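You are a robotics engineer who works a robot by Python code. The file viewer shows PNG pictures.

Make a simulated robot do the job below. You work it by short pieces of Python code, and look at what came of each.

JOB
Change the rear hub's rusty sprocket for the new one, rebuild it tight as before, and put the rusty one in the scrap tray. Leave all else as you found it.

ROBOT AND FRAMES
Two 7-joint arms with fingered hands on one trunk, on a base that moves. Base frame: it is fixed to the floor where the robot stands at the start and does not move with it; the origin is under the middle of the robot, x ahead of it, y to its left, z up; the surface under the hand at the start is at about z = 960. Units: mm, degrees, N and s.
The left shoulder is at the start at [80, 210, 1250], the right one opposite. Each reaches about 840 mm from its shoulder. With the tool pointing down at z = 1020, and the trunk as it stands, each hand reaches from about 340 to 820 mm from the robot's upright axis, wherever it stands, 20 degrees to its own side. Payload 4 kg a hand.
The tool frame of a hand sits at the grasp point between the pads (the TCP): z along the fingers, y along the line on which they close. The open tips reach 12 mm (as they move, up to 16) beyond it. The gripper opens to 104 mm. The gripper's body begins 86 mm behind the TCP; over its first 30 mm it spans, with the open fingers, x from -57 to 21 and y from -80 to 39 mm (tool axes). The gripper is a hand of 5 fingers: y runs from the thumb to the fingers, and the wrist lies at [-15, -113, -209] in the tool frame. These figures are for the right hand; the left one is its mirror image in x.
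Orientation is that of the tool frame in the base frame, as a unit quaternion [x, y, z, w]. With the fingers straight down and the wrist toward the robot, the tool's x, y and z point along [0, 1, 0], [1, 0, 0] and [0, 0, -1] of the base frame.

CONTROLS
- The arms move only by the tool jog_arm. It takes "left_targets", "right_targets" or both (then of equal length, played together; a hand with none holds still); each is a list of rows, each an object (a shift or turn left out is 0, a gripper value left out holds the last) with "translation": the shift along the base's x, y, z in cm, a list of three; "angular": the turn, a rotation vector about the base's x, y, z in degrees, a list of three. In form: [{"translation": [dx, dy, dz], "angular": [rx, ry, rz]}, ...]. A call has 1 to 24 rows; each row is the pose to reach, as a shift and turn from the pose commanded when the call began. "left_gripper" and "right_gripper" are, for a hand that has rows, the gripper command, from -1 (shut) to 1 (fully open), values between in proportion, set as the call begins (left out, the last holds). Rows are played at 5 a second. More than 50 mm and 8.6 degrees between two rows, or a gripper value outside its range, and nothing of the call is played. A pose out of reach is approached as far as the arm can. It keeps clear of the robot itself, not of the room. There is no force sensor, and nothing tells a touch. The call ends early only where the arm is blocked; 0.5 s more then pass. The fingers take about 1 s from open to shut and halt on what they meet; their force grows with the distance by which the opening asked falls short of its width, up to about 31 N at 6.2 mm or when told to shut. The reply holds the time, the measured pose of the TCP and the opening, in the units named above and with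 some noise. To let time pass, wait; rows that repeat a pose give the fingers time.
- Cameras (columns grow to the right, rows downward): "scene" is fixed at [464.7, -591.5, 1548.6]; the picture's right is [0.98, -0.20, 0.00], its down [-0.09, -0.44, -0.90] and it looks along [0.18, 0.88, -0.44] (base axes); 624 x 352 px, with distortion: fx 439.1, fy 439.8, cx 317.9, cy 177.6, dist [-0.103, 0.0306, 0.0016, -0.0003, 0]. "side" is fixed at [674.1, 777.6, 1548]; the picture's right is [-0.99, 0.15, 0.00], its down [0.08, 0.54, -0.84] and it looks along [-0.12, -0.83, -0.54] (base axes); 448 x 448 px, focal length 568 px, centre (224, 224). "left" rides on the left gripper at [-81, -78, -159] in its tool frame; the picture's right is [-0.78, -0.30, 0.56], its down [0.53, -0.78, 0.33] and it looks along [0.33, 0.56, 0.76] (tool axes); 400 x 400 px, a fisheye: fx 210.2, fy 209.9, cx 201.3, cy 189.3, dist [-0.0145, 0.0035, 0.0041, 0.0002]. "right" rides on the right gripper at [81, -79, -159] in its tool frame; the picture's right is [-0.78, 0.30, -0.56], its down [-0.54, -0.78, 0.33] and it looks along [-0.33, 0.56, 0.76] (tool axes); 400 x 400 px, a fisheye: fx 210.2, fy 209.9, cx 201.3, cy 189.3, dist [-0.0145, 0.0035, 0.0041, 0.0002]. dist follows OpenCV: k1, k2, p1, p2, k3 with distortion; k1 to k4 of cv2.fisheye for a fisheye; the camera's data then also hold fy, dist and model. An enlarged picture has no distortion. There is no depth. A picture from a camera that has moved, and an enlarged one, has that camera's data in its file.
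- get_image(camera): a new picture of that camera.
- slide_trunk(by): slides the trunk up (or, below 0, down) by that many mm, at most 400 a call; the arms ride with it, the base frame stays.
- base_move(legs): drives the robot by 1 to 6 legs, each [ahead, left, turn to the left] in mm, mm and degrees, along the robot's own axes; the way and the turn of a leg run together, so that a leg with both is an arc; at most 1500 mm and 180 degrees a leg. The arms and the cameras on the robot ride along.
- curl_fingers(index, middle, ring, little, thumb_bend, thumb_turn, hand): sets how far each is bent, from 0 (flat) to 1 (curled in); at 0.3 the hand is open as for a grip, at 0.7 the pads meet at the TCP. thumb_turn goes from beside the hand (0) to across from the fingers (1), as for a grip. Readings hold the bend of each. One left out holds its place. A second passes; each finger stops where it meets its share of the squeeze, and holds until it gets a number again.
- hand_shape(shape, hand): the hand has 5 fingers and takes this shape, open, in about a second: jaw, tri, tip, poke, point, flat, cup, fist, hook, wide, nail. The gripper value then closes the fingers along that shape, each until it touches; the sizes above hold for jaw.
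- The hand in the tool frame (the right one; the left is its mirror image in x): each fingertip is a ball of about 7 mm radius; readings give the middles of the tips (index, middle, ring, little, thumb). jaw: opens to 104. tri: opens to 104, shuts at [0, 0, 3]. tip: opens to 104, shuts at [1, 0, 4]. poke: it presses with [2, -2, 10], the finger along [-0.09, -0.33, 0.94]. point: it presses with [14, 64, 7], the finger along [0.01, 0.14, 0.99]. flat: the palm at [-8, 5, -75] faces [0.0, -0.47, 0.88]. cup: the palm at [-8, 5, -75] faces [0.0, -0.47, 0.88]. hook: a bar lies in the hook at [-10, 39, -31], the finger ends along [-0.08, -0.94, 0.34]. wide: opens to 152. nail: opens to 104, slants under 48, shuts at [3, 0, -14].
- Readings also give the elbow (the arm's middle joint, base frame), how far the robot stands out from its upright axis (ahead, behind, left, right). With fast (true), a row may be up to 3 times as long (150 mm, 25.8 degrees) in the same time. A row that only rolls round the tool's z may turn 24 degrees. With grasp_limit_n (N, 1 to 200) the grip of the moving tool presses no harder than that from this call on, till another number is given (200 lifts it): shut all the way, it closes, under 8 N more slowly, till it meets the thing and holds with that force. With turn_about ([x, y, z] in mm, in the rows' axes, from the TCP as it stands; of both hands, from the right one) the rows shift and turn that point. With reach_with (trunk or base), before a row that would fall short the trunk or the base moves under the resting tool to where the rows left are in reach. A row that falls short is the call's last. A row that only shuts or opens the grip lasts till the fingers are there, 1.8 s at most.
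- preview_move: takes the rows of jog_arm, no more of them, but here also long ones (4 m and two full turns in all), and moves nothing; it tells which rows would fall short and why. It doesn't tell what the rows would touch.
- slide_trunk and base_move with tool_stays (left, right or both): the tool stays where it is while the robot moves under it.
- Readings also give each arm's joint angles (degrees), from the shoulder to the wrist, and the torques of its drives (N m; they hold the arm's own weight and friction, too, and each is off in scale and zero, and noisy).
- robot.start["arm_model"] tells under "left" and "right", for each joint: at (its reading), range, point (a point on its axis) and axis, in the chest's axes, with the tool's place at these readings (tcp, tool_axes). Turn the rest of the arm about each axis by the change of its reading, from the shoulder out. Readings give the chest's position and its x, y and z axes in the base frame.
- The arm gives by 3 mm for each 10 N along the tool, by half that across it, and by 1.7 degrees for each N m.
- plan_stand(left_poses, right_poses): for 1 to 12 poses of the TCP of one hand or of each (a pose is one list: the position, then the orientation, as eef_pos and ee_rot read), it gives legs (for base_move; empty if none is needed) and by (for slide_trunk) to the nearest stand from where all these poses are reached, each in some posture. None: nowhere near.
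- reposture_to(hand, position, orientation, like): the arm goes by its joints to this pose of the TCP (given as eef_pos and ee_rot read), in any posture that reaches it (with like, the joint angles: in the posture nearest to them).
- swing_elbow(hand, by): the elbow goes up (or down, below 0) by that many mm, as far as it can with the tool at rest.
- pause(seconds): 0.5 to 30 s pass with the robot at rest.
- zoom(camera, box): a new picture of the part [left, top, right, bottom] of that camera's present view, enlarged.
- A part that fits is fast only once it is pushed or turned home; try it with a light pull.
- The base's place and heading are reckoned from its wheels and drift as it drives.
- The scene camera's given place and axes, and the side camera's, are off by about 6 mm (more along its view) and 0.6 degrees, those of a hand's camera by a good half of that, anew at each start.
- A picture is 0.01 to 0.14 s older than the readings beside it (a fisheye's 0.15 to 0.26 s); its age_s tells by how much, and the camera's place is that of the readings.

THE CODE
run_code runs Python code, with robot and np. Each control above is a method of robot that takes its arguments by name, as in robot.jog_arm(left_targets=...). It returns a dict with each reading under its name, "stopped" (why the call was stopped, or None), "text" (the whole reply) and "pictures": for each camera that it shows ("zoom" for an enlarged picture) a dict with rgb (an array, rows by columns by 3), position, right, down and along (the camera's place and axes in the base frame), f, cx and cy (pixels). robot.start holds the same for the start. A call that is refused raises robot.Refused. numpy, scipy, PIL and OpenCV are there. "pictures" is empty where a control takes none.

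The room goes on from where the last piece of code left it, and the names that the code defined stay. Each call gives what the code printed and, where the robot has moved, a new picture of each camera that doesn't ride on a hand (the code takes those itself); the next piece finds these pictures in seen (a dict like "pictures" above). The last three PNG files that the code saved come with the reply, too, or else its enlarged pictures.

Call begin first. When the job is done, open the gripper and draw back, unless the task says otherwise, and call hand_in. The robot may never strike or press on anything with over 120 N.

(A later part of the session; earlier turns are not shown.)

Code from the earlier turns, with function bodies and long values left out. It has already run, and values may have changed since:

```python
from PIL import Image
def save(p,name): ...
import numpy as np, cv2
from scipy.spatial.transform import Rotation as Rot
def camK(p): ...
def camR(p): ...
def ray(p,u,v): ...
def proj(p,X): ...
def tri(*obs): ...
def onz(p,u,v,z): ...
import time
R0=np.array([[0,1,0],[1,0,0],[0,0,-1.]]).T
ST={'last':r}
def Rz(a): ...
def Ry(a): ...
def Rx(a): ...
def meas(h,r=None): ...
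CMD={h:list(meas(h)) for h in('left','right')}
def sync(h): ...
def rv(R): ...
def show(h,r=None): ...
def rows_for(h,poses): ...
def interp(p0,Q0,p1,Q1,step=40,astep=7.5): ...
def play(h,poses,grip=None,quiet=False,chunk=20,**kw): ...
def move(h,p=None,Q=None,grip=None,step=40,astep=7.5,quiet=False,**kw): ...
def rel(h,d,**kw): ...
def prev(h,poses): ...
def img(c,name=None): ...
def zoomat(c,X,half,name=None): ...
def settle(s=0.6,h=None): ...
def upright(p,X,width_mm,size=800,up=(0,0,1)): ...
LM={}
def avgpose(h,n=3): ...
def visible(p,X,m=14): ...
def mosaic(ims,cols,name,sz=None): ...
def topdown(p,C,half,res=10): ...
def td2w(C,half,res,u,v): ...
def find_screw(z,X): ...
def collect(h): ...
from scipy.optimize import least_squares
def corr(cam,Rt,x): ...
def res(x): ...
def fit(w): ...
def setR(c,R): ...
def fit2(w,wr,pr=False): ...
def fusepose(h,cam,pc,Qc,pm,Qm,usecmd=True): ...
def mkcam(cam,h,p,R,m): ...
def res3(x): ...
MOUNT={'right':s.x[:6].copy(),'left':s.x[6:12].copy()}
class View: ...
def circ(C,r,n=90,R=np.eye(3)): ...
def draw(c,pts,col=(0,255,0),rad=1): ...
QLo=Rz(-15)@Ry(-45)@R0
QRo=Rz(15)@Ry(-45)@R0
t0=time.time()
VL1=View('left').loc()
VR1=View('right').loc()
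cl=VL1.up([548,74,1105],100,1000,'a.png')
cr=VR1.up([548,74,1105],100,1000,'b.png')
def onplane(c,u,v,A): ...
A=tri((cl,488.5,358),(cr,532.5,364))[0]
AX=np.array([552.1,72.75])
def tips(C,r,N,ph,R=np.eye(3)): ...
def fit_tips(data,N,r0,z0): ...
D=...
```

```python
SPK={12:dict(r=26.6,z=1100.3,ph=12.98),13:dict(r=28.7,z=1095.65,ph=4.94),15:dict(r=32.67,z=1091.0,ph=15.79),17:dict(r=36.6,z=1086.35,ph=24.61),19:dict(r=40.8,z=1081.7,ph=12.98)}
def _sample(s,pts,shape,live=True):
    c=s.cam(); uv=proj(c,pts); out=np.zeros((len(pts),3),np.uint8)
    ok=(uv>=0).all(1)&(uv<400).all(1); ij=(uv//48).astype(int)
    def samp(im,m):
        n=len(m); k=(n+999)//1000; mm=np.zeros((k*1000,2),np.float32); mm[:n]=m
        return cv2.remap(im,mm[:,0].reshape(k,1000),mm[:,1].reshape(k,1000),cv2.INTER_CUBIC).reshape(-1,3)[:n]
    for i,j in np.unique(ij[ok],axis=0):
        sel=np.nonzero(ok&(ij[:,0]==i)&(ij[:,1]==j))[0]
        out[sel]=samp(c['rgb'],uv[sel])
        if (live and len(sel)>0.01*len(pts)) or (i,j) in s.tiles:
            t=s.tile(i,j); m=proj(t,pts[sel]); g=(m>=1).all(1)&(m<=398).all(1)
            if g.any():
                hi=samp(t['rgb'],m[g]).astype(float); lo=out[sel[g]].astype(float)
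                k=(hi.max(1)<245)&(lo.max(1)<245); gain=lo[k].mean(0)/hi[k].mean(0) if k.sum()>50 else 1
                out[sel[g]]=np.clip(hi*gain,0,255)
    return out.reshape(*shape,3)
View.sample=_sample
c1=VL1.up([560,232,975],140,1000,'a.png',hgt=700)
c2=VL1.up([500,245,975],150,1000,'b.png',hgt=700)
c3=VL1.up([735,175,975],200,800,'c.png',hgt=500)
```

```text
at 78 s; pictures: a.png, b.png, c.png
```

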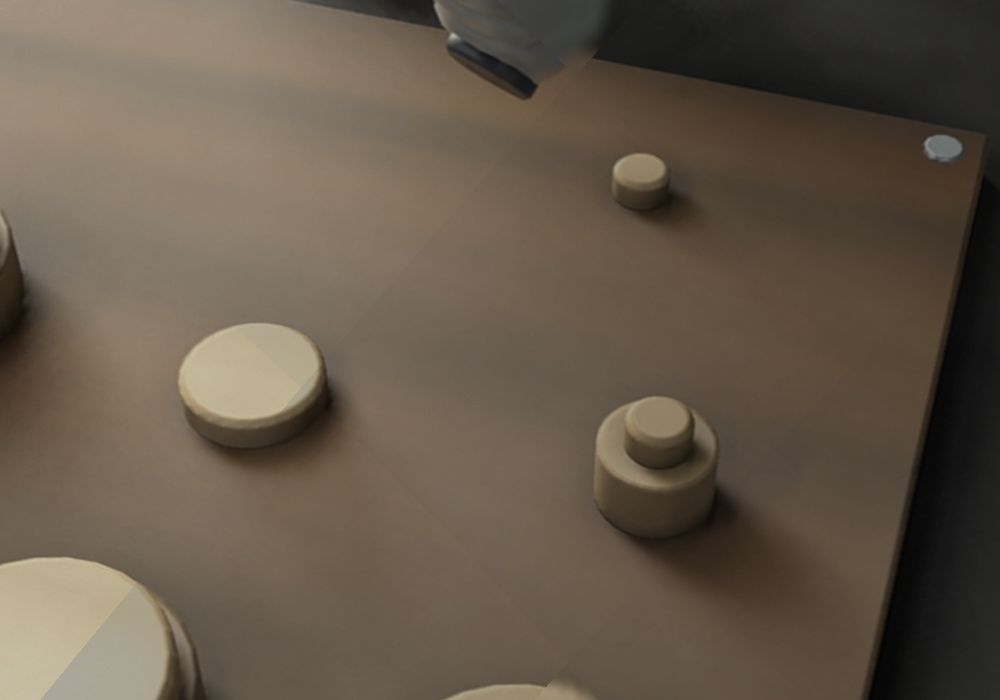

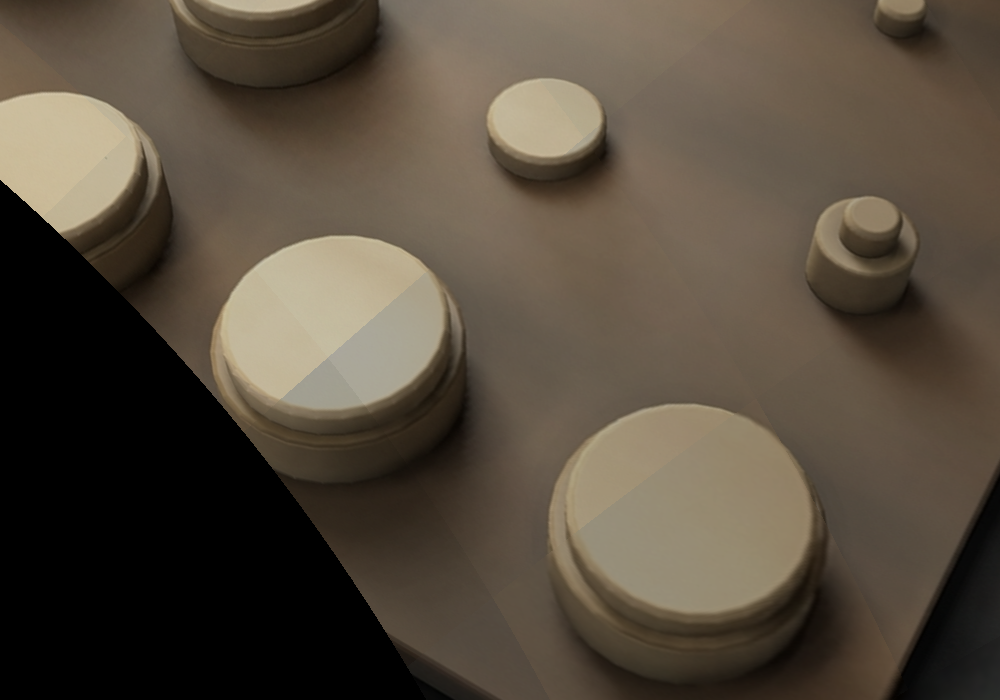

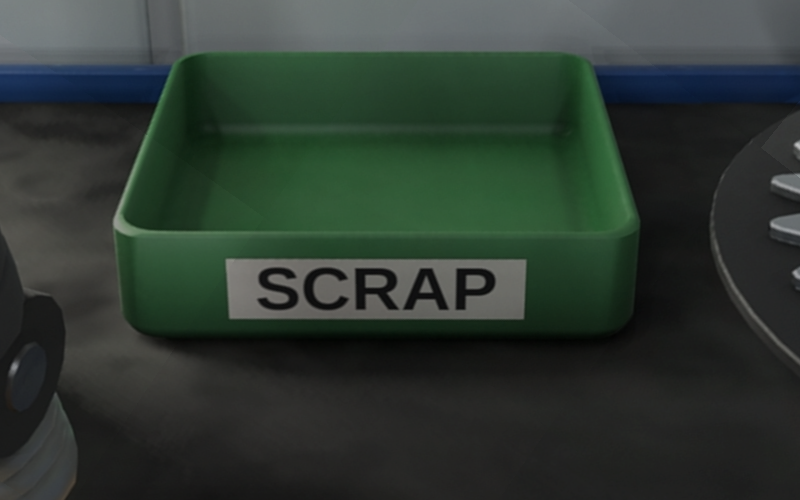

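```python
move('left',[560,260,1200],QLo,quiet=True); move('left',[560,360,1180],R0,quiet=True);move('left',[545,365,1100],R0)
VL2=View('left').loc(); save(VL2.raw,'c.png')
C=np.array([548,290,983.]); T=VL2.top(C,115,4); Image.fromarray(T).save('a.png')
```

```text
left t 82.6 pos [ 542.1  364.2 1101.1] err [-2.9 -0.8  1.1] roterr [-0.08  0.08 -0.16] w 103.8 J [67.5, 59.1, -65.8, 92.4, 50.4, -75.4, 11.0] stop None
left loc ['p1', 'p3', 'p4'] shift [-0.44 -0.07  0.13 -0.    0.01 -0.03] res 0.4932930261316389 tcp [ 541.71  364.59 1100.63]
at 83 s; pictures: scene, side, c.png, a.png
```

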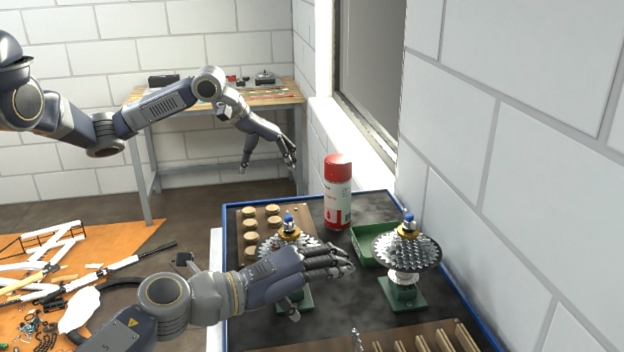

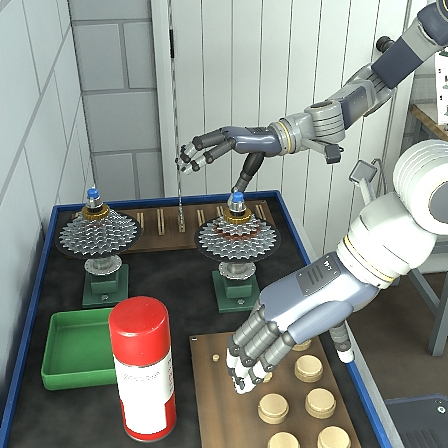

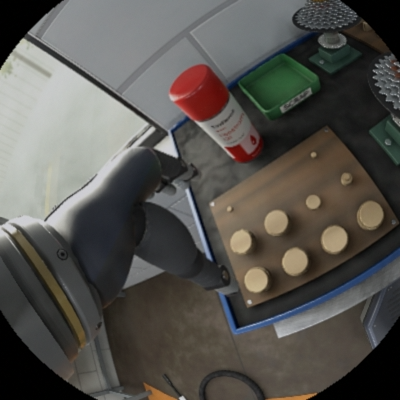

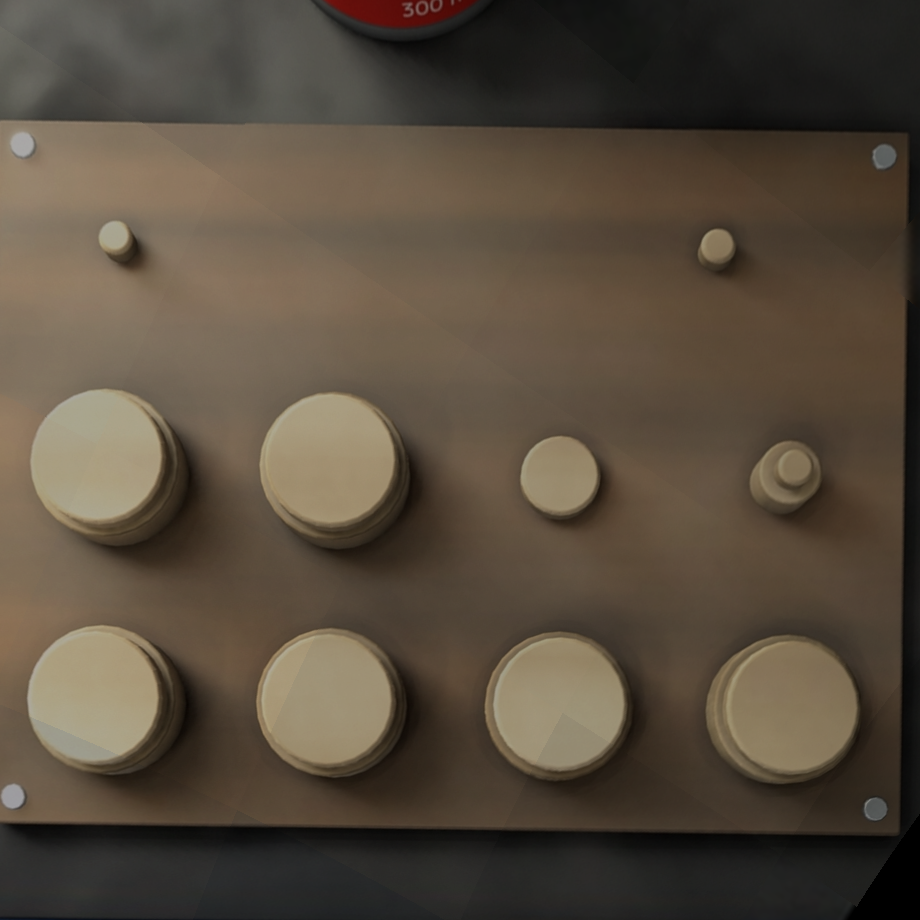

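```python
cv=VL2.cam()
def tdobs(u,v,C=np.array([548,290,983.]),half=115,res=4): return (cv,*proj(cv,td2w(C,half,res,u,v))[0])
for nm,o1,uv in [('S1',(c1,641,168),(717,245)),('ring',(c1,253,372),(560,475)),('wash',(c1,660,418),(794,467)),('B1',(c2,692,508),(793,703)),('B2',(c2,336,321),(560,702))]:
    print(nm,*tri(o1,tdobs(*uv)))
PEG={}
for nm,uv,z in [('S1',(717,245),974),('S2',(115,237),974),('ring',(560,475),974),('wash',(794,467),986),('B1',(793,703),986),('B2',(560,702),986),('B3',(327,698),986),('B4',(95,693),986),('B5',(328,458),986),('B6',(97,456),986)]:
    PEG[nm]=onz(*tdobs(*uv),z); print(nm,PEG[nm])
for c,nm in((c1,'a.png'),(c2,'b.png')):
    d=dict(c); d['rgb']=c['rgb'].copy()
    for k,X in PEG.items():
        prof={'S':[(4.4,973.2),(4.4,968.5)],'r':[(10.3,973.2),(10.3,968.5)],'w':[(4.5,985.2),(4.5,980.5),(8.3,980),(8.3,968.5)],'B':[(16.5,985.2),(16.5,980.5),(18.5,980),(18.5,968.5)]}[k[0]]
        for r_,z in prof: draw(d,circ([X[0],X[1],z],r_,40))
    save(d,nm)
```

```text
S1 [606.56 223.59 973.63] [0.12 0.12]
ring [547.21 264.2  973.12] [0.04 0.04]
wash [546.37 206.33 983.12] [0.23 0.23]
B1 [487.1  206.7  981.82] [0.38 0.38]
B2 [487.39 265.09 982.76] [0.17 0.17]
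S1 [606.29 223.77 974.  ]
S2 [608.35 379.17 974.  ]
ring [546.91 264.3  974.  ]
wash [545.34 207.37 986.  ]
B1 [486.98 207.62 986.  ]
B2 [487.23 265.23 986.  ]
B3 [488.22 322.85 986.  ]
B4 [489.45 380.22 986.  ]
B5 [547.57 322.6  986.  ]
B6 [548.06 379.73 986.  ]
at 83 s; pictures: a.png, b.png
```

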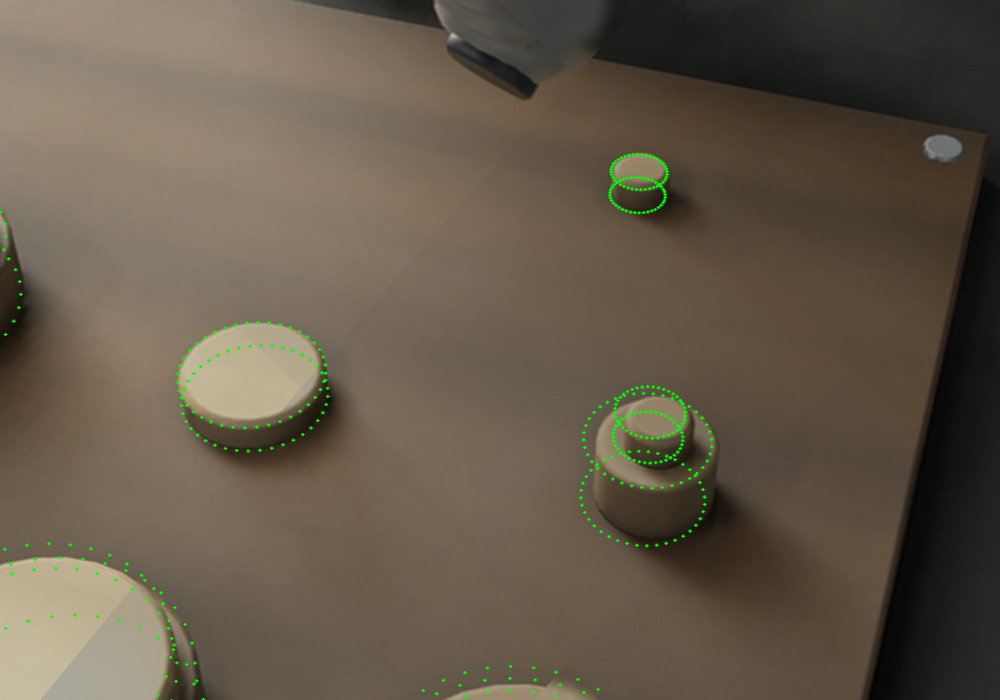

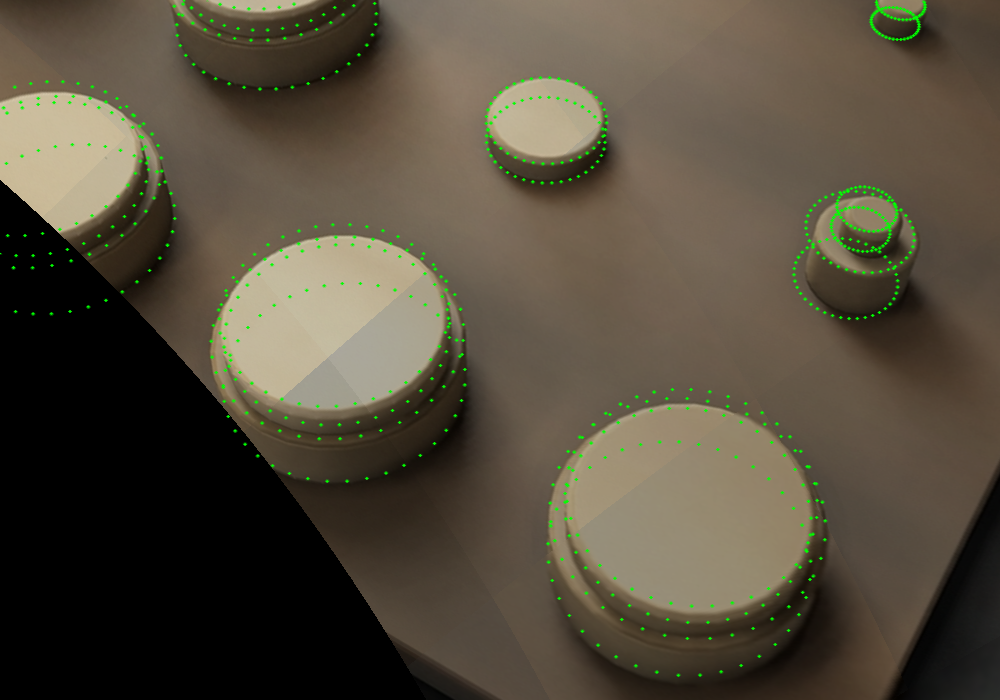

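```python
for nm,uv,z in [('S1',(717,245),973.5),('S2',(115,237),973.5),('ring',(560,475),973.3),('wash',(794,467),983.1),('B1',(793,703),983),('B2',(560,702),983),('B3',(327,698),983),('B4',(95,693),983),('B5',(328,458),983),('B6',(97,456),983)]:
    PEG[nm]=onz(*tdobs(*uv),z)
print(PEG)
move('left',[545,330,1200],R0,quiet=True); move('left',[552,73,1190],R0)
def grip(h,g,n=3,**kw):
    play(h,[tuple(CMD[h])]*n,grip=g,quiet=True,**kw); r=ST['last']; return r[h+'_width'],np.array(r[h+'_fingertips'])
def shape(h,s): ST['last']=robot.hand_shape(shape=s,hand=h); return ST['last']
TAB={}
for sh in('tip','tri','nail'):
    shape('left',sh); TAB[sh]=[]
    for g in(1,0.7,0.4,0.1,-0.1,-0.3,-0.5,-0.7,-1):
        w,ft=grip('left',g,4); TAB[sh].append((g,w,ft)); print(sh,g,w,ft.tolist(),ST['last']['left_bend'])
```

```text
{'S1': array([606.54, 223.66, 973.5 ]), 'S2': array([608.61, 379.34, 973.5 ]), 'ring': array([547.12, 264.25, 973.3 ]), 'wash': array([546.22, 206.53, 983.1 ]), 'B1': array([487.25, 206.75, 983.  ]), 'B2': array([487.5, 265. , 983. ]), 'B3': array([488.5 , 323.25, 983.  ]), 'B4': array([489.75, 381.25, 983.  ]), 'B5': array([548.5, 323. , 983. ]), 'B6': array([549.  , 380.75, 983.  ])}
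left t 86.7 pos [ 550.6   70.9 1191.7] err [-1.4 -2.1  1.7] roterr [ 0.08  0.08 -0.16] w 103.8 J [23.3, 77.4, -66.3, 94.1, 44.5, -95.5, 56.7] stop None
tip 1 98.2 [[0.3, 58.1, 2.2], [8.4, -2.5, -47.4], [25.8, -7.7, -55.3], [35.3, -10.0, -61.6], [0.3, -60.3, 1.9]] [0.31, 0.93, 0.95, 0.96, 0.3, 0.97]
tip 0.7 86.9 [[-0.1, 52.0, 4.3], [8.4, -2.5, -47.4], [25.8, -7.7, -55.3], [36.0, -7.5, -61.9], [0.4, -52.6, 2.5]] [0.35, 0.93, 0.95, 0.96, 0.37, 0.98]
tip 0.4 72.5 [[-0.4, 42.7, 3.8], [8.9, -4.0, -46.7], [25.8, -7.7, -55.3], [37.0, -8.2, -62.3], [-0.8, -44.1, 3.5]] [0.42, 0.93, 0.95, 0.96, 0.42, 1.0]
tip 0.1 55.5 [[-0.2, 35.1, 4.1], [8.9, -4.0, -46.7], [25.8, -7.7, -55.3], [36.0, -7.8, -62.5], [-0.4, -37.1, 3.3]] [0.48, 0.93, 0.95, 0.96, 0.49, 1.0]
tip -0.1 45.9 [[-0.5, 30.8, 3.9], [8.9, -4.0, -46.7], [25.8, -7.7, -55.3], [36.0, -7.8, -62.5], [-0.4, -31.5, 3.2]] [0.51, 0.93, 0.95, 0.96, 0.52, 1.0]
tip -0.3 33.8 [[0.1, 24.7, 3.9], [8.9, -4.0, -46.7], [25.8, -7.7, -55.3], [36.5, -7.9, -62.1], [0.0, -27.1, 3.2]] [0.56, 0.93, 0.95, 0.96, 0.57, 1.0]
tip -0.5 24.3 [[0.8, 19.8, 3.9], [8.9, -4.0, -46.7], [25.0, -7.3, -55.6], [36.5, -7.9, -62.1], [0.0, -21.0, 2.7]] [0.6, 0.93, 0.95, 0.96, 0.61, 1.0]
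tip -0.7 16.2 [[0.1, 15.0, 3.9], [8.9, -4.0, -46.7], [24.7, -6.0, -55.2], [36.5, -7.9, -62.1], [0.1, -15.4, 2.9]] [0.63, 0.93, 0.95, 0.96, 0.64, 1.0]
tip -1 0.0 [[-5.8, -17.0, -6.2], [9.3, -1.6, -52.3], [24.5, -6.8, -60.8], [36.2, -7.9, -66.5], [6.6, 9.2, -5.1]] [0.78, 0.96, 0.99, 1.0, 0.76, 1.0]
tri 1 103.1 [[-9.0, 57.0, 4.7], [8.8, 59.2, 3.9], [25.3, -6.6, -54.9], [36.7, -7.6, -61.9], [-0.1, -59.1, 2.2]] [0.31, 0.3, 0.95, 0.96, 0.3, 0.97]
tri 0.7 88.6 [[-7.9, 50.7, 3.8], [9.0, 50.4, 4.2], [25.3, -6.7, -56.0], [36.3, -7.9, -61.8], [0.1, -52.3, 3.3]] [0.36, 0.36, 0.95, 0.96, 0.37, 0.98]
tri 0.4 74.1 [[-7.6, 43.5, 4.0], [8.7, 42.8, 4.1], [24.5, -7.2, -55.2], [35.6, -8.3, -61.1], [-0.2, -44.7, 2.9]] [0.42, 0.42, 0.95, 0.96, 0.42, 0.99]
tri 0.1 55.6 [[-7.8, 35.0, 3.6], [9.1, 35.7, 4.5], [24.5, -7.2, -55.2], [37.1, -7.7, -60.8], [-0.2, -35.9, 3.3]] [0.49, 0.48, 0.95, 0.96, 0.49, 1.0]
tri -0.1 46.7 [[-8.0, 29.7, 4.2], [9.3, 29.8, 2.7], [24.5, -7.2, -55.2], [37.1, -8.0, -62.5], [0.4, -31.4, 3.1]] [0.52, 0.52, 0.95, 0.96, 0.51, 1.0]
tri -0.3 33.8 [[-8.4, 24.5, 3.9], [8.4, 25.5, 4.6], [24.5, -7.2, -55.2], [35.7, -8.3, -62.5], [-0.4, -25.6, 3.1]] [0.56, 0.56, 0.95, 0.96, 0.57, 1.0]
tri -0.5 25.5 [[-7.8, 19.9, 3.2], [8.2, 19.9, 4.4], [24.5, -7.2, -55.2], [36.0, -8.2, -61.0], [0.0, -21.1, 3.9]] [0.6, 0.6, 0.95, 0.96, 0.6, 1.0]
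tri -0.7 13.0 [[-7.4, 13.8, 4.3], [9.1, 14.4, 3.9], [24.5, -7.2, -55.2], [35.5, -7.5, -62.0], [0.1, -15.4, 3.4]] [0.64, 0.64, 0.95, 0.96, 0.65, 1.0]
tri -1 0.1 [[-8.9, 2.7, 4.2], [10.5, 2.7, 1.9], [24.6, -7.8, -60.5], [35.6, -7.1, -65.4], [0.4, 1.8, 0.5]] [0.71, 0.71, 0.99, 1.0, 0.7, 1.0]
nail 1 96.3 [[-0.6, 56.1, 3.4], [9.7, -4.4, -46.1], [25.2, -7.6, -54.6], [36.6, -8.4, -62.3], [0.0, -60.4, 1.5]] [0.32, 0.93, 0.95, 0.96, 0.33, 0.97]
nail 0.7 89.3 [[-0.3, 51.0, 3.6], [9.7, -4.4, -46.1], [25.8, -7.1, -55.7], [36.6, -8.4, -62.3], [0.1, -51.5, 3.5]] [0.35, 0.93, 0.95, 0.96, 0.35, 0.98]
nail 0.4 75.9 [[0.4, 43.7, 3.6], [9.7, -4.4, -46.1], [25.0, -7.0, -56.8], [37.3, -7.9, -61.6], [-0.1, -44.0, 2.8]] [0.42, 0.93, 0.95, 0.96, 0.4, 1.0]
nail 0.1 57.2 [[0.2, 36.6, -7.5], [9.7, -4.4, -46.1], [25.4, -6.9, -54.4], [37.9, -8.1, -60.7], [-0.4, -35.7, -7.5]] [0.52, 0.93, 0.95, 0.96, 0.38, 1.0]
nail -0.1 47.4 [[-0.7, 30.3, -13.7], [9.7, -4.4, -46.1], [24.6, -7.0, -56.2], [36.5, -8.4, -61.2], [-1.2, -31.4, -14.3]] [0.6, 0.93, 0.95, 0.96, 0.39, 1.0]
nail -0.3 36.1 [[-2.2, 24.6, -13.8], [9.7, -4.4, -46.1], [24.6, -7.0, -56.2], [36.5, -8.4, -61.2], [-1.1, -26.1, -14.8]] [0.67, 0.93, 0.95, 0.96, 0.46, 1.0]
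nail -0.5 26.3 [[-1.9, 19.7, -14.4], [9.7, -4.4, -46.1], [25.1, -6.9, -54.6], [36.6, -8.0, -61.9], [-2.4, -21.1, -15.2]] [0.71, 0.93, 0.95, 0.96, 0.5, 1.0]
nail -0.7 14.5 [[-2.7, 15.4, -13.2], [9.7, -4.4, -46.1], [25.1, -6.9, -54.6], [35.8, -7.8, -61.6], [-2.6, -15.0, -15.0]] [0.73, 0.93, 0.95, 0.96, 0.5, 1.0]
nail -1 0.0 [[-3.8, 3.8, -13.0], [8.6, -4.5, -52.5], [25.6, -6.4, -60.3], [36.3, -7.5, -66.8], [-2.2, -7.1, -15.4]] [0.76, 0.97, 0.99, 1.0, 0.51, 1.0]
at 129 s; pictures: scene, side
```

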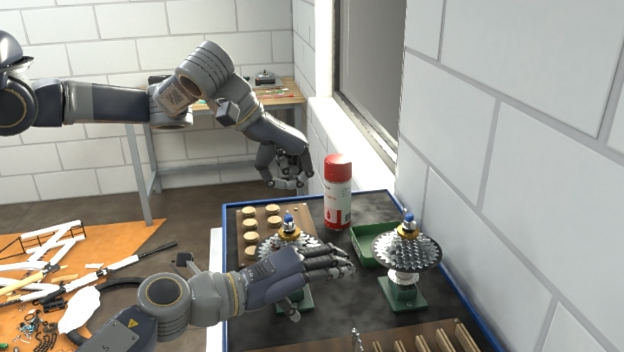

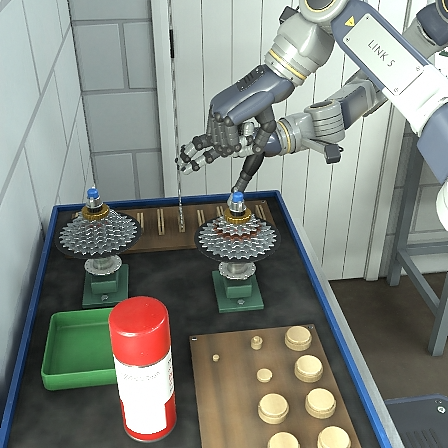

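```python
shape('left','tri'); grip('left',-0.3,4)
def gval(w): return w/52-1
def servo(h,target,n=2,tol=0.35,V=None):
    for i in range(n+1):
        V=View(h).loc(False); e=np.array(target,float)-V.p
        print(' servo',[o[3] for o in V.obs],'tcp',V.p,'e',e,'meas-true',V.pm-V.p,'cmd-true',CMD[h][0]-V.p,'rot',rv(V.R@CMD[h][1].T))
        if np.abs(e).max()<tol or i==n: return V
        rel(h,e,quiet=True)
move('left',[553.5,73.5,1160],R0,step=15)
V=servo('left',[AX[0],AX[1],1160])
def tipsw(V,r=None):
    r=r or V.r; return V.p+np.array(r[V.h+'_fingertips'])@V.R.T
def drawball(c,X,r=7,col=(0,255,0)):
    a=X-c['position']; a/=np.linalg.norm(a); u=np.cross(a,[0,0,1.]); u/=np.linalg.norm(u); draw(c,circ(X,r,36,np.array([u,np.cross(a,u),a]).T),col)
VR=View('right',wait=0)
c=VR.up([552,73,1145],90,900); 
for X in tipsw(V)[[0,1,4]]: drawball(c,X)
draw(c,circ([*AX,1132.3],7.9,30),(255,0,0)); save(c,'a.png')
c=V.up([552,73,1150],90,900)
for X in tipsw(V)[[0,1,4]]: drawball(c,X)
draw(c,circ([*AX,1132.3],7.9,30),(255,0,0)); save(c,'b.png')
```

```text
left t 135.6 pos [ 551.    72.1 1159.3] err [-2.5 -1.4 -0.7] roterr [-0.08  0.08 -0.16] w 33.9 J [24.6, 73.1, -69.2, 95.1, 40.9, -92.6, 57.1] stop None
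 servo ['r1', 'r3', 'r4', 'p2', 'p3', 'p4'] tcp [ 551.43   71.63 1159.93] e [0.67 1.12 0.07] meas-true [-0.23  0.57 -0.43] cmd-true [2.07 1.87 0.07] rot [-0.05 -0.   -0.11]
 servo ['r1', 'r3', 'r4', 'p2', 'p3', 'p4'] tcp [ 552.46   73.15 1159.77] e [-0.36 -0.4   0.23] meas-true [-0.36 -0.25 -0.47] cmd-true [1.7  1.47 0.3 ] rot [-0.02 -0.02 -0.09]
 servo ['r1', 'r3', 'r4', 'p2', 'p3', 'p4'] tcp [ 551.62   72.43 1160.17] e [ 0.48  0.32 -0.17] meas-true [ 0.18 -1.03 -0.67] cmd-true [2.19 1.78 0.13] rot [-0.05 -0.   -0.11]
at 138 s; pictures: scene, side, a.png, b.png
```

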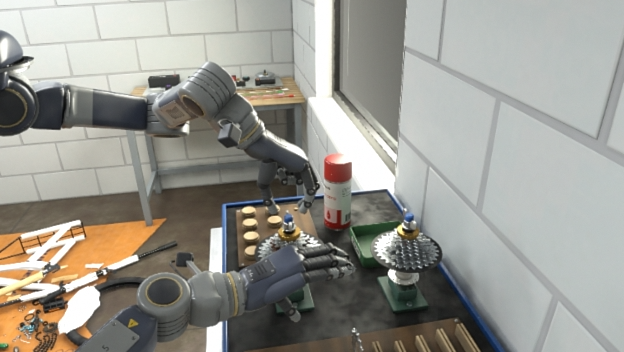

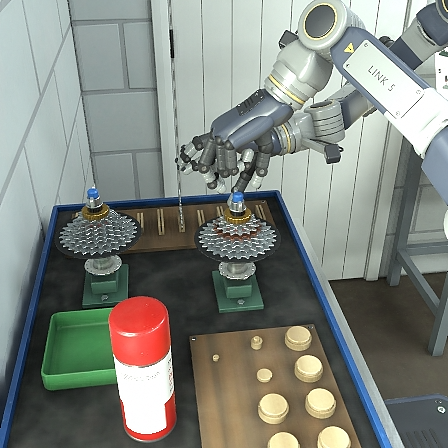

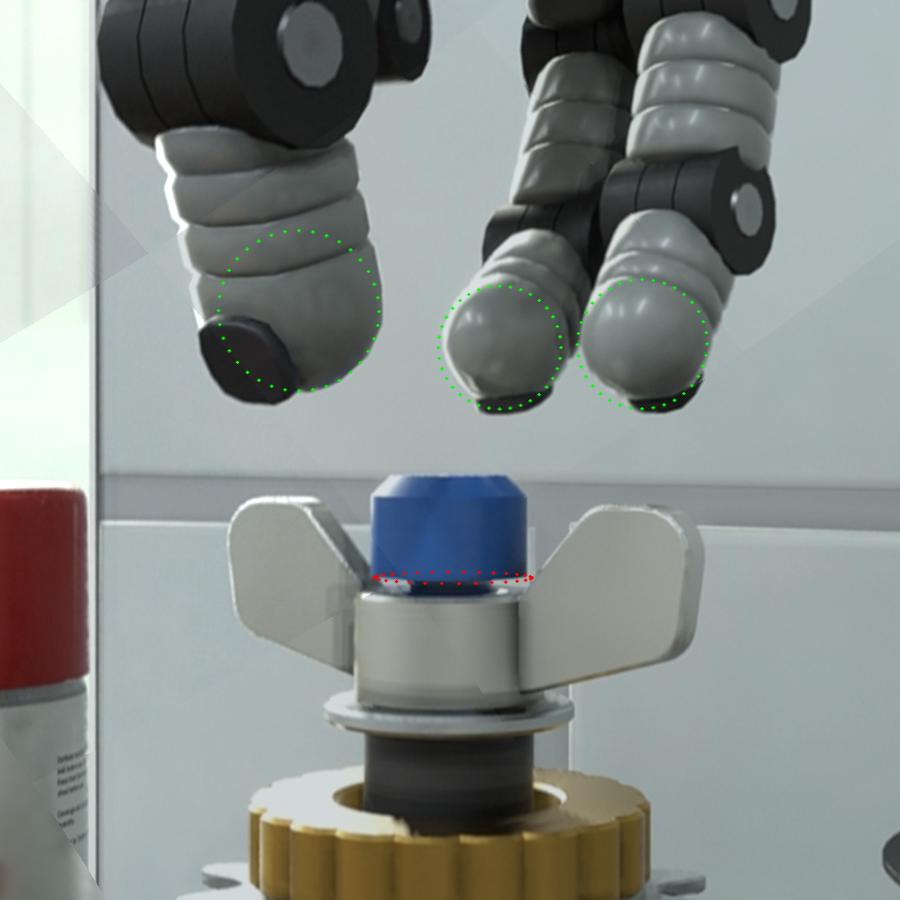

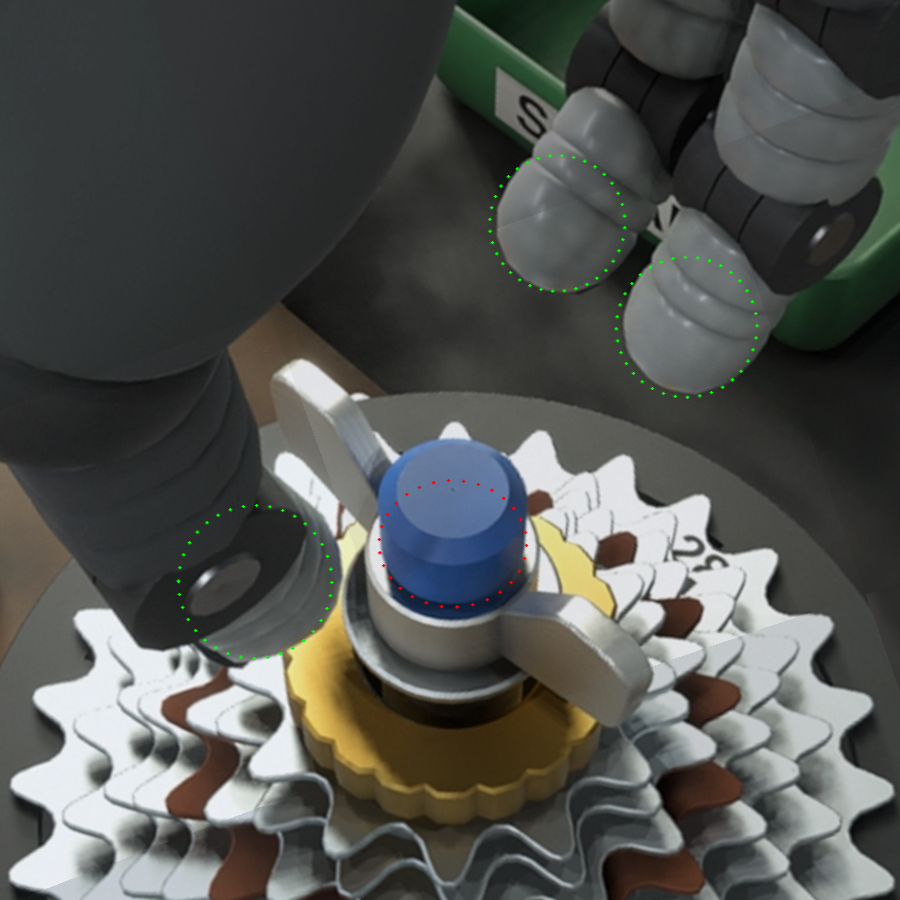

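```python
cT=c
print(proj(cT,[[*AX,1142.2]]), onz(cT,453,489,1142.2), onz(cT,453,489,1141.5))
print(tri((cT,453,489),(cl,487,116.5),(cr,533,122.5)))
d=V.up([552,73,1080],150,1000)
for N,s_ in SPK.items(): draw(d,tips([*AX,s_['z']+0.85],s_['r'],N,s_['ph']),(0,255,0),2)
draw(d,circ([*AX,1109],20,40),(255,0,0)); draw(d,circ([*AX,1119.4],12.35,40),(255,0,0)); draw(d,circ([*AX,1142.2],5.7,20),(255,0,0))
save(d,'a.png'); cT2=d
```

```text
[[452.4  492.63]] [ 552.46   73.02 1142.2 ] [ 552.78   73.33 1141.5 ]
(array([ 552.28,   72.87, 1142.24]), array([0.17, 0.27, 0.32]))
at 138 s; pictures: a.png
```

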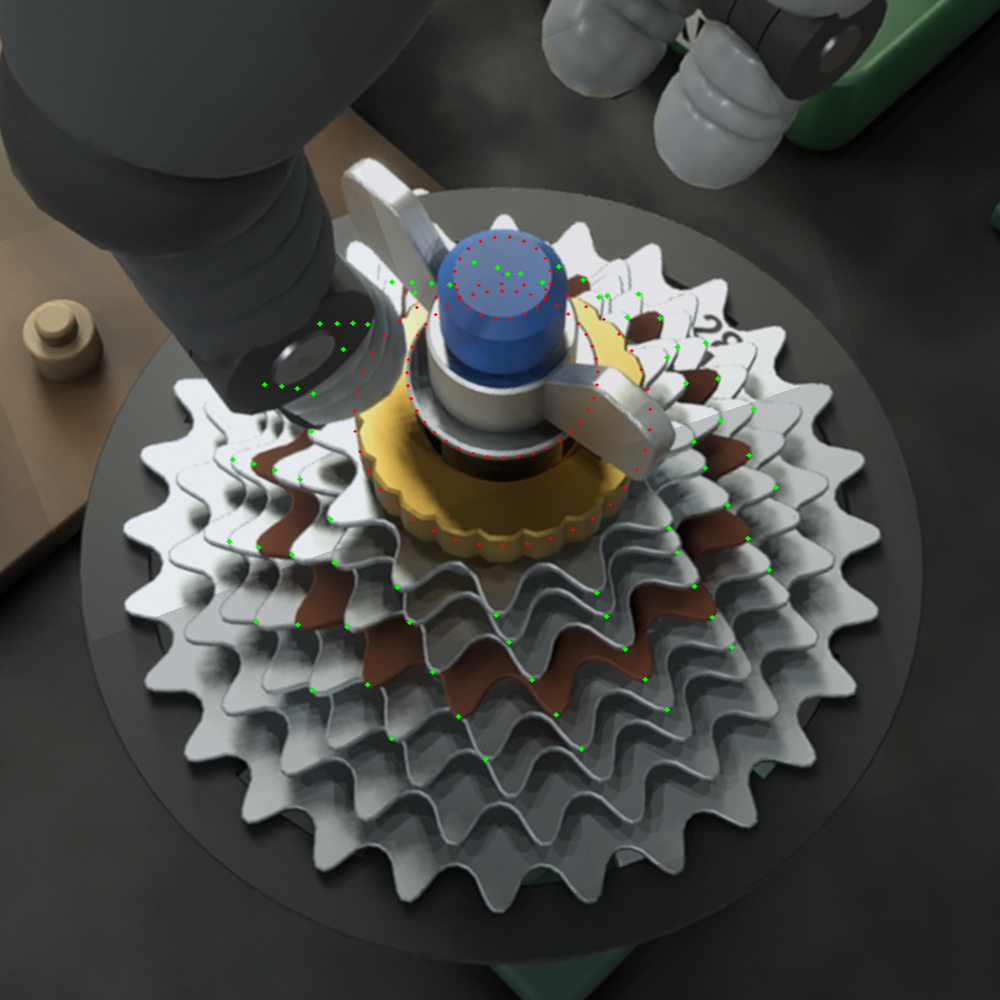

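```python
AX=np.array([552.3,72.9])
rel('left',[0.4,0.2,-19.5],step=7)
w,ft=grip('left',-1,6,grasp_limit_n=15); print(w,ft); show('left')
def obs(name='a.png',X=(552,73,1130),w=80,size=800,balls=None):
    VR=View('right',wait=0); c=VR.up(X,w,size)
    save(c,name); return c
obs()
```

```text
left t 139.3 pos [ 552.    73.1 1140.6] err [-2.2  -1.32 -0.2 ] roterr [ 0.08  0.08 -0.16] w 33.9 J [25.4, 70.6, -70.9, 95.1, 38.7, -90.6, 57.1] stop None
7.3 [[ -8.3   7.7   4.4]
 [  8.7   9.3   3.7]
 [ 25.3  -6.1 -65.3]
 [ 36.1  -6.1 -70.6]
 [  0.3 -13.1   3.3]]
left t 142.1 pos [ 552.    72.8 1140.7] err [-2.2  -1.62 -0.1 ] roterr [ 0.    0.   -0.16] w 7.3 J [25.4, 70.6, -71.0, 95.2, 38.6, -90.5, 57.1] stop None
at 142 s; pictures: scene, side, a.png
```

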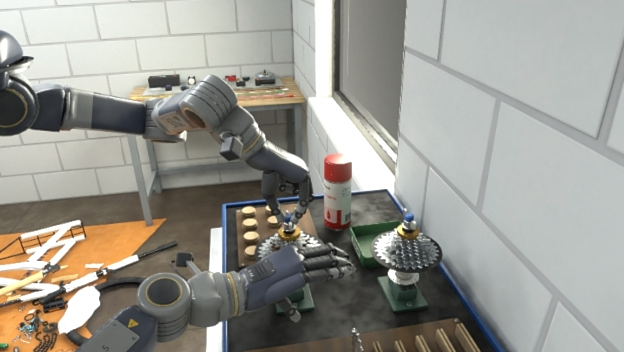

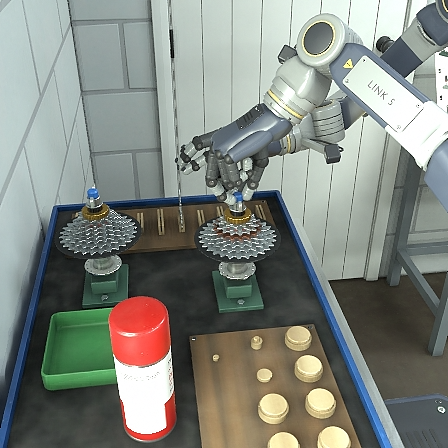

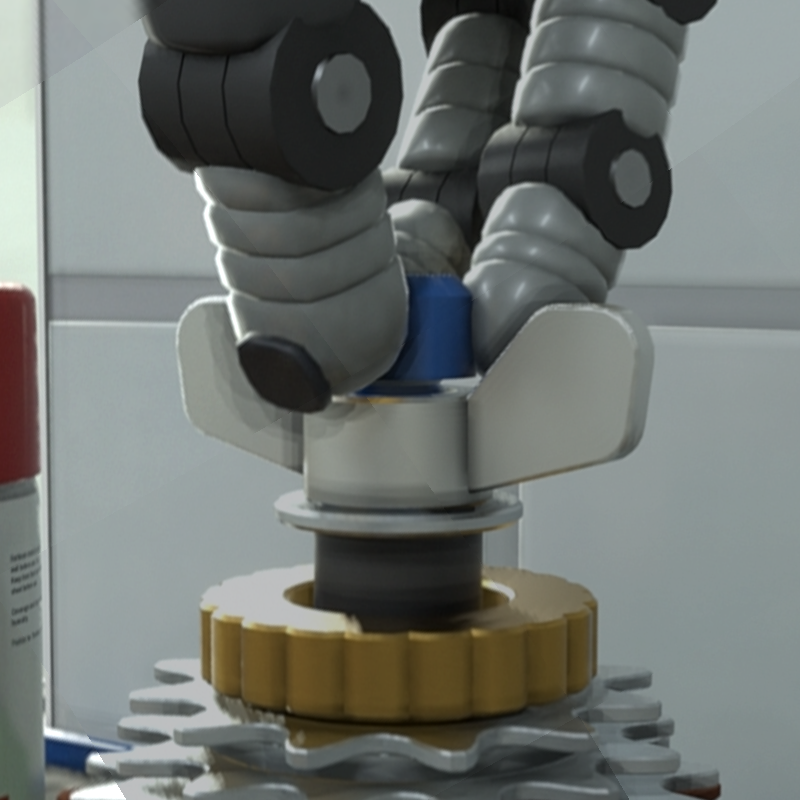

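```python
for k in range(3):
    rel('left',[0,0,2],step=1,quiet=True); show('left'); print(ST['last']['left_fingertips'],ST['last']['left_joint torques'])
obs()
```

```text
left t 142.8 pos [ 551.8   72.8 1140.8] err [-2.4  -1.62 -2.  ] roterr [ 0.08  0.08 -0.16] w 7.4 J [25.4, 70.6, -70.9, 95.3, 38.7, -90.7, 57.2] stop None
[[-9.3, 9.3, 3.5], [9.1, 11.1, 4.3], [24.9, -5.4, -64.6], [36.9, -4.5, -70.7], [0.3, -13.1, 3.3]] [1.92, 12.33, 9.17, 4.32, -1.09, 0.25, 0.23]
left t 143.3 pos [ 551.2   72.8 1143. ] err [-3.   -1.62 -1.8 ] roterr [-0.08  0.08 -0.16] w 7.3 J [25.3, 70.8, -70.7, 95.2, 38.9, -90.9, 57.1] stop None
[[-9.3, 9.3, 3.5], [8.6, 8.9, 2.7], [24.9, -5.4, -64.6], [36.9, -4.5, -70.7], [0.3, -13.1, 3.3]] [1.96, 13.32, 10.91, 4.24, -1.77, 0.71, 0.16]
left t 144.3 pos [ 550.9   73.9 1145.9] err [-3.3  -0.52 -0.9 ] roterr [-0.16 -0.   -0.16] w 8.0 J [25.6, 71.6, -71.0, 95.4, 39.7, -90.8, 57.5] stop None
[[-9.3, 9.3, 3.5], [9.7, 7.8, 2.7], [25.6, -3.9, -64.8], [36.9, -4.5, -70.7], [-0.6, -12.1, 2.2]] [1.83, 11.36, 7.57, 3.2, -0.88, 0.08, 0.1]
at 144 s; pictures: scene, side, a.png
```

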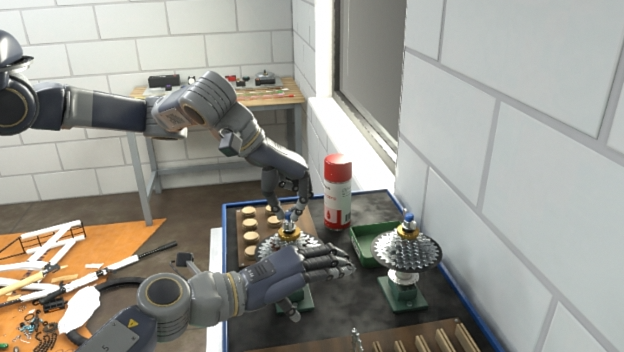

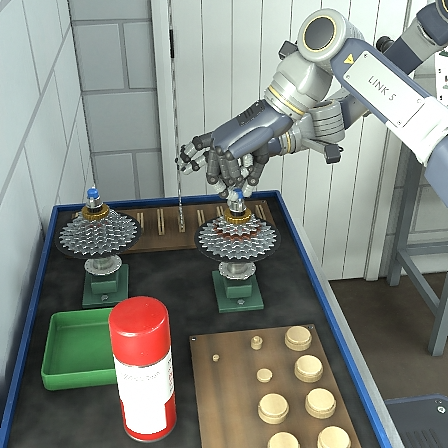

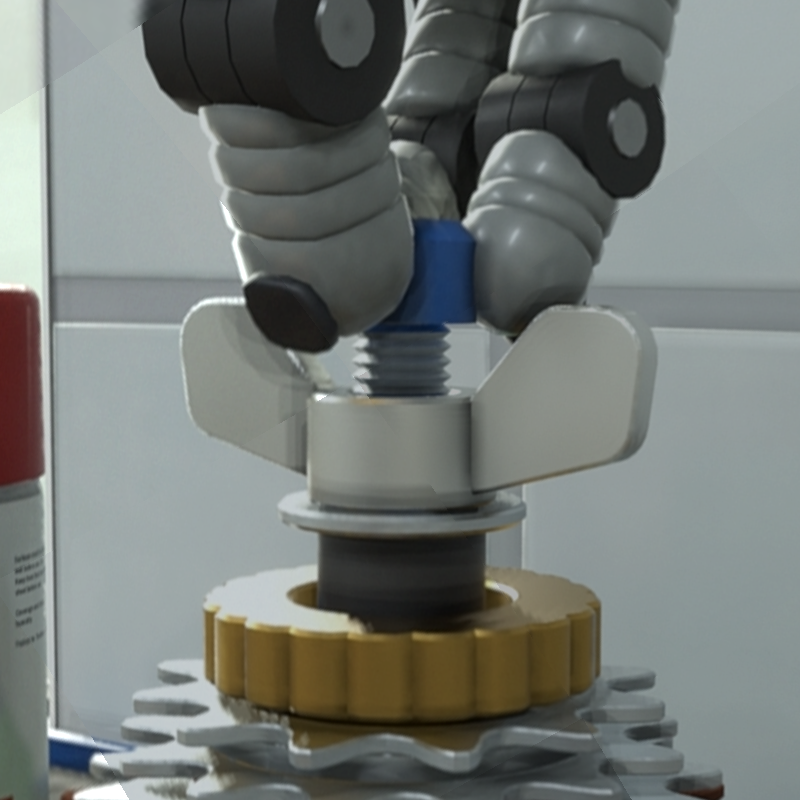

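```python
rel('left',[0,0,14],step=3)
V=View('left').loc(); VR=View('right',wait=0)
c1=VR.up([552,73,1140],60,800,'a.png'); c2=V.up(V.p+[0,0,-3],50,800,'b.png')
```

```text
left t 145.6 pos [ 551.6   76.4 1160.5] err [-2.6   1.98 -0.3 ] roterr [-0.16 -0.   -0.16] w 7.4 J [25.3, 73.1, -69.3, 95.3, 41.1, -92.3, 56.7] stop None
left loc ['r1', 'r3', 'r4', 'p2', 'p3', 'p4'] shift [ 0.17 -0.16 -0.76  0.01  0.02 -0.  ] res 1.0443201741373078 tcp [ 552.05   75.66 1159.96]
at 146 s; pictures: scene, side, a.png, b.png
```

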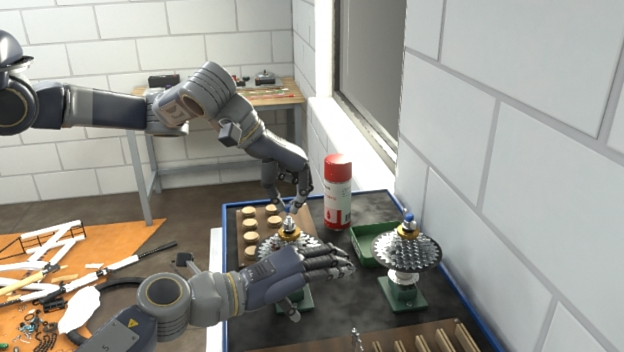

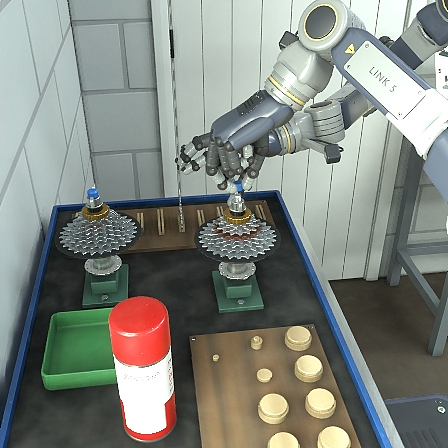

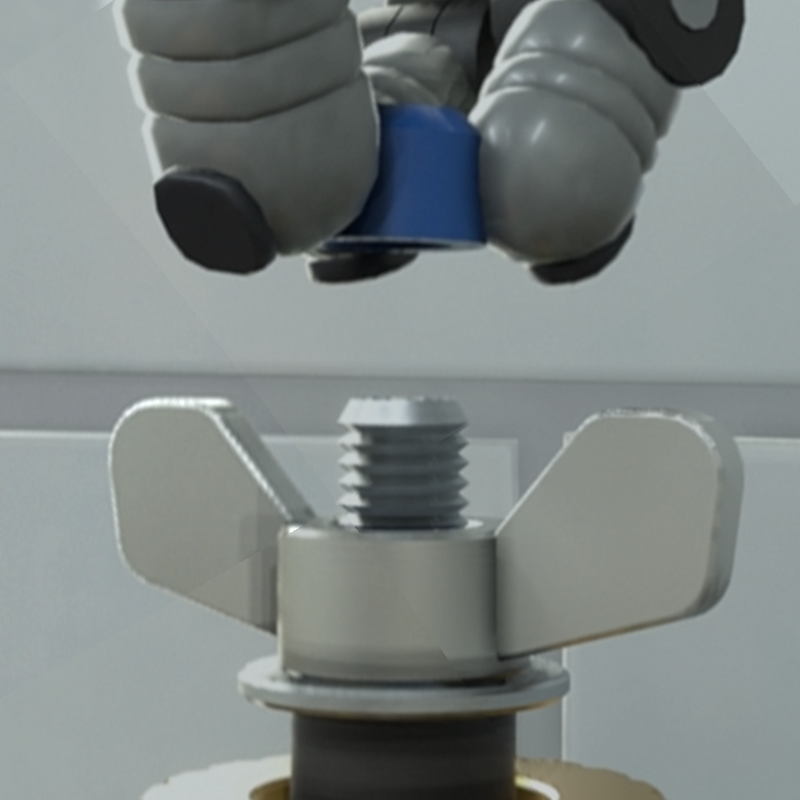

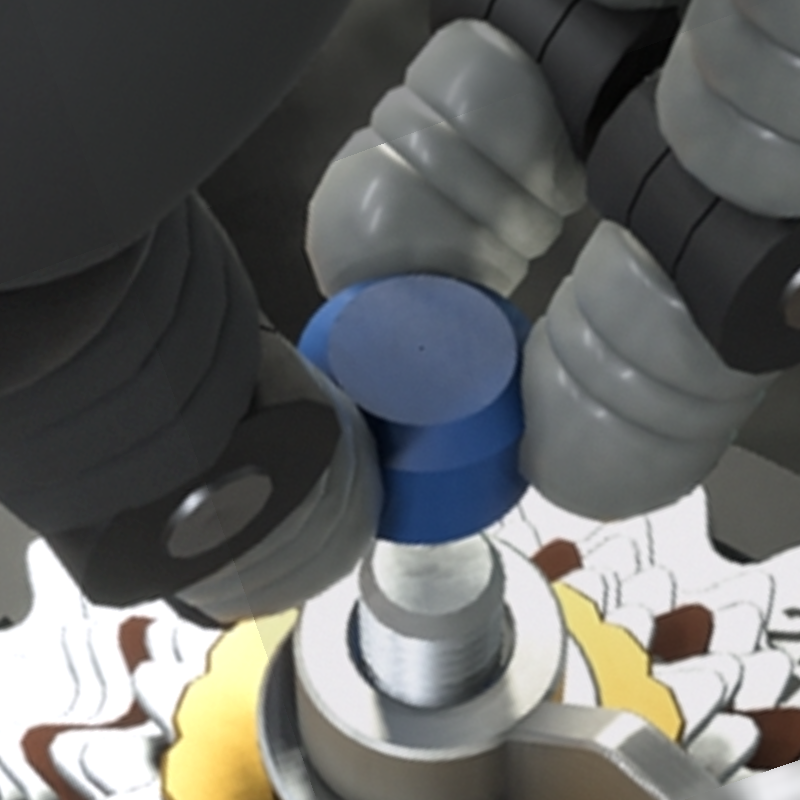

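```python
Xc=onz(c2,421,348,onplane(c1,400,105,AX)[1]); print(Xc, 'axle top',onplane(c1,402,398,AX),onplane(c1,340,425,AX))
capT=V.R.T@(Xc-V.p); print('cap top in tool',capT)
AXTOP=onplane(c1,402,398,AX)[1]
move('left',[554,74,1200],quiet=True); move('left',[590,380,1200],quiet=True)
tgt=PEG['S2']+[0,0,0]; off=R0@capT
move('left',[tgt[0]-off[0]+2,tgt[1]-off[1],1000],step=30)
V=servo('left',[tgt[0]-off[0],tgt[1]-off[1],1000],n=1)
c=V.up(V.p+[0,0,-12],70,800); 
Xc=V.p+V.R@capT; draw(c,circ(Xc,5.7,24),(255,0,0)); draw(c,circ(PEG['S2'],3.7,24)); save(c,'a.png')
```

```text
[ 553.19   74.99 1162.08] axle top [  -0.09 1140.14] [  -4.75 1138.12]
cap top in tool [-0.67  1.15 -2.12]
left t 151.5 pos [606.3 379.6 998.5] err [-3.16 -0.41 -1.5 ] roterr [-0.16 -0.   -0.16] w 7.3 J [57.5, 54.4, -67.0, 69.5, 47.1, -58.3, 2.7] stop None
 servo ['p1', 'p3'] tcp [605.99 379.52 999.09] e [1.46 0.49 0.91] meas-true [ 0.31  0.08 -0.49] cmd-true [3.46 0.49 0.91] rot [-0.12 -0.01 -0.14]
 servo ['p1', 'p3'] tcp [ 608.2   379.82 1000.44] e [-0.74  0.19 -0.44] meas-true [-0.7  -0.52 -0.24] cmd-true [2.72 0.68 0.47] rot [-0.05 -0.   -0.14]
at 153 s; pictures: scene, side, a.png
```

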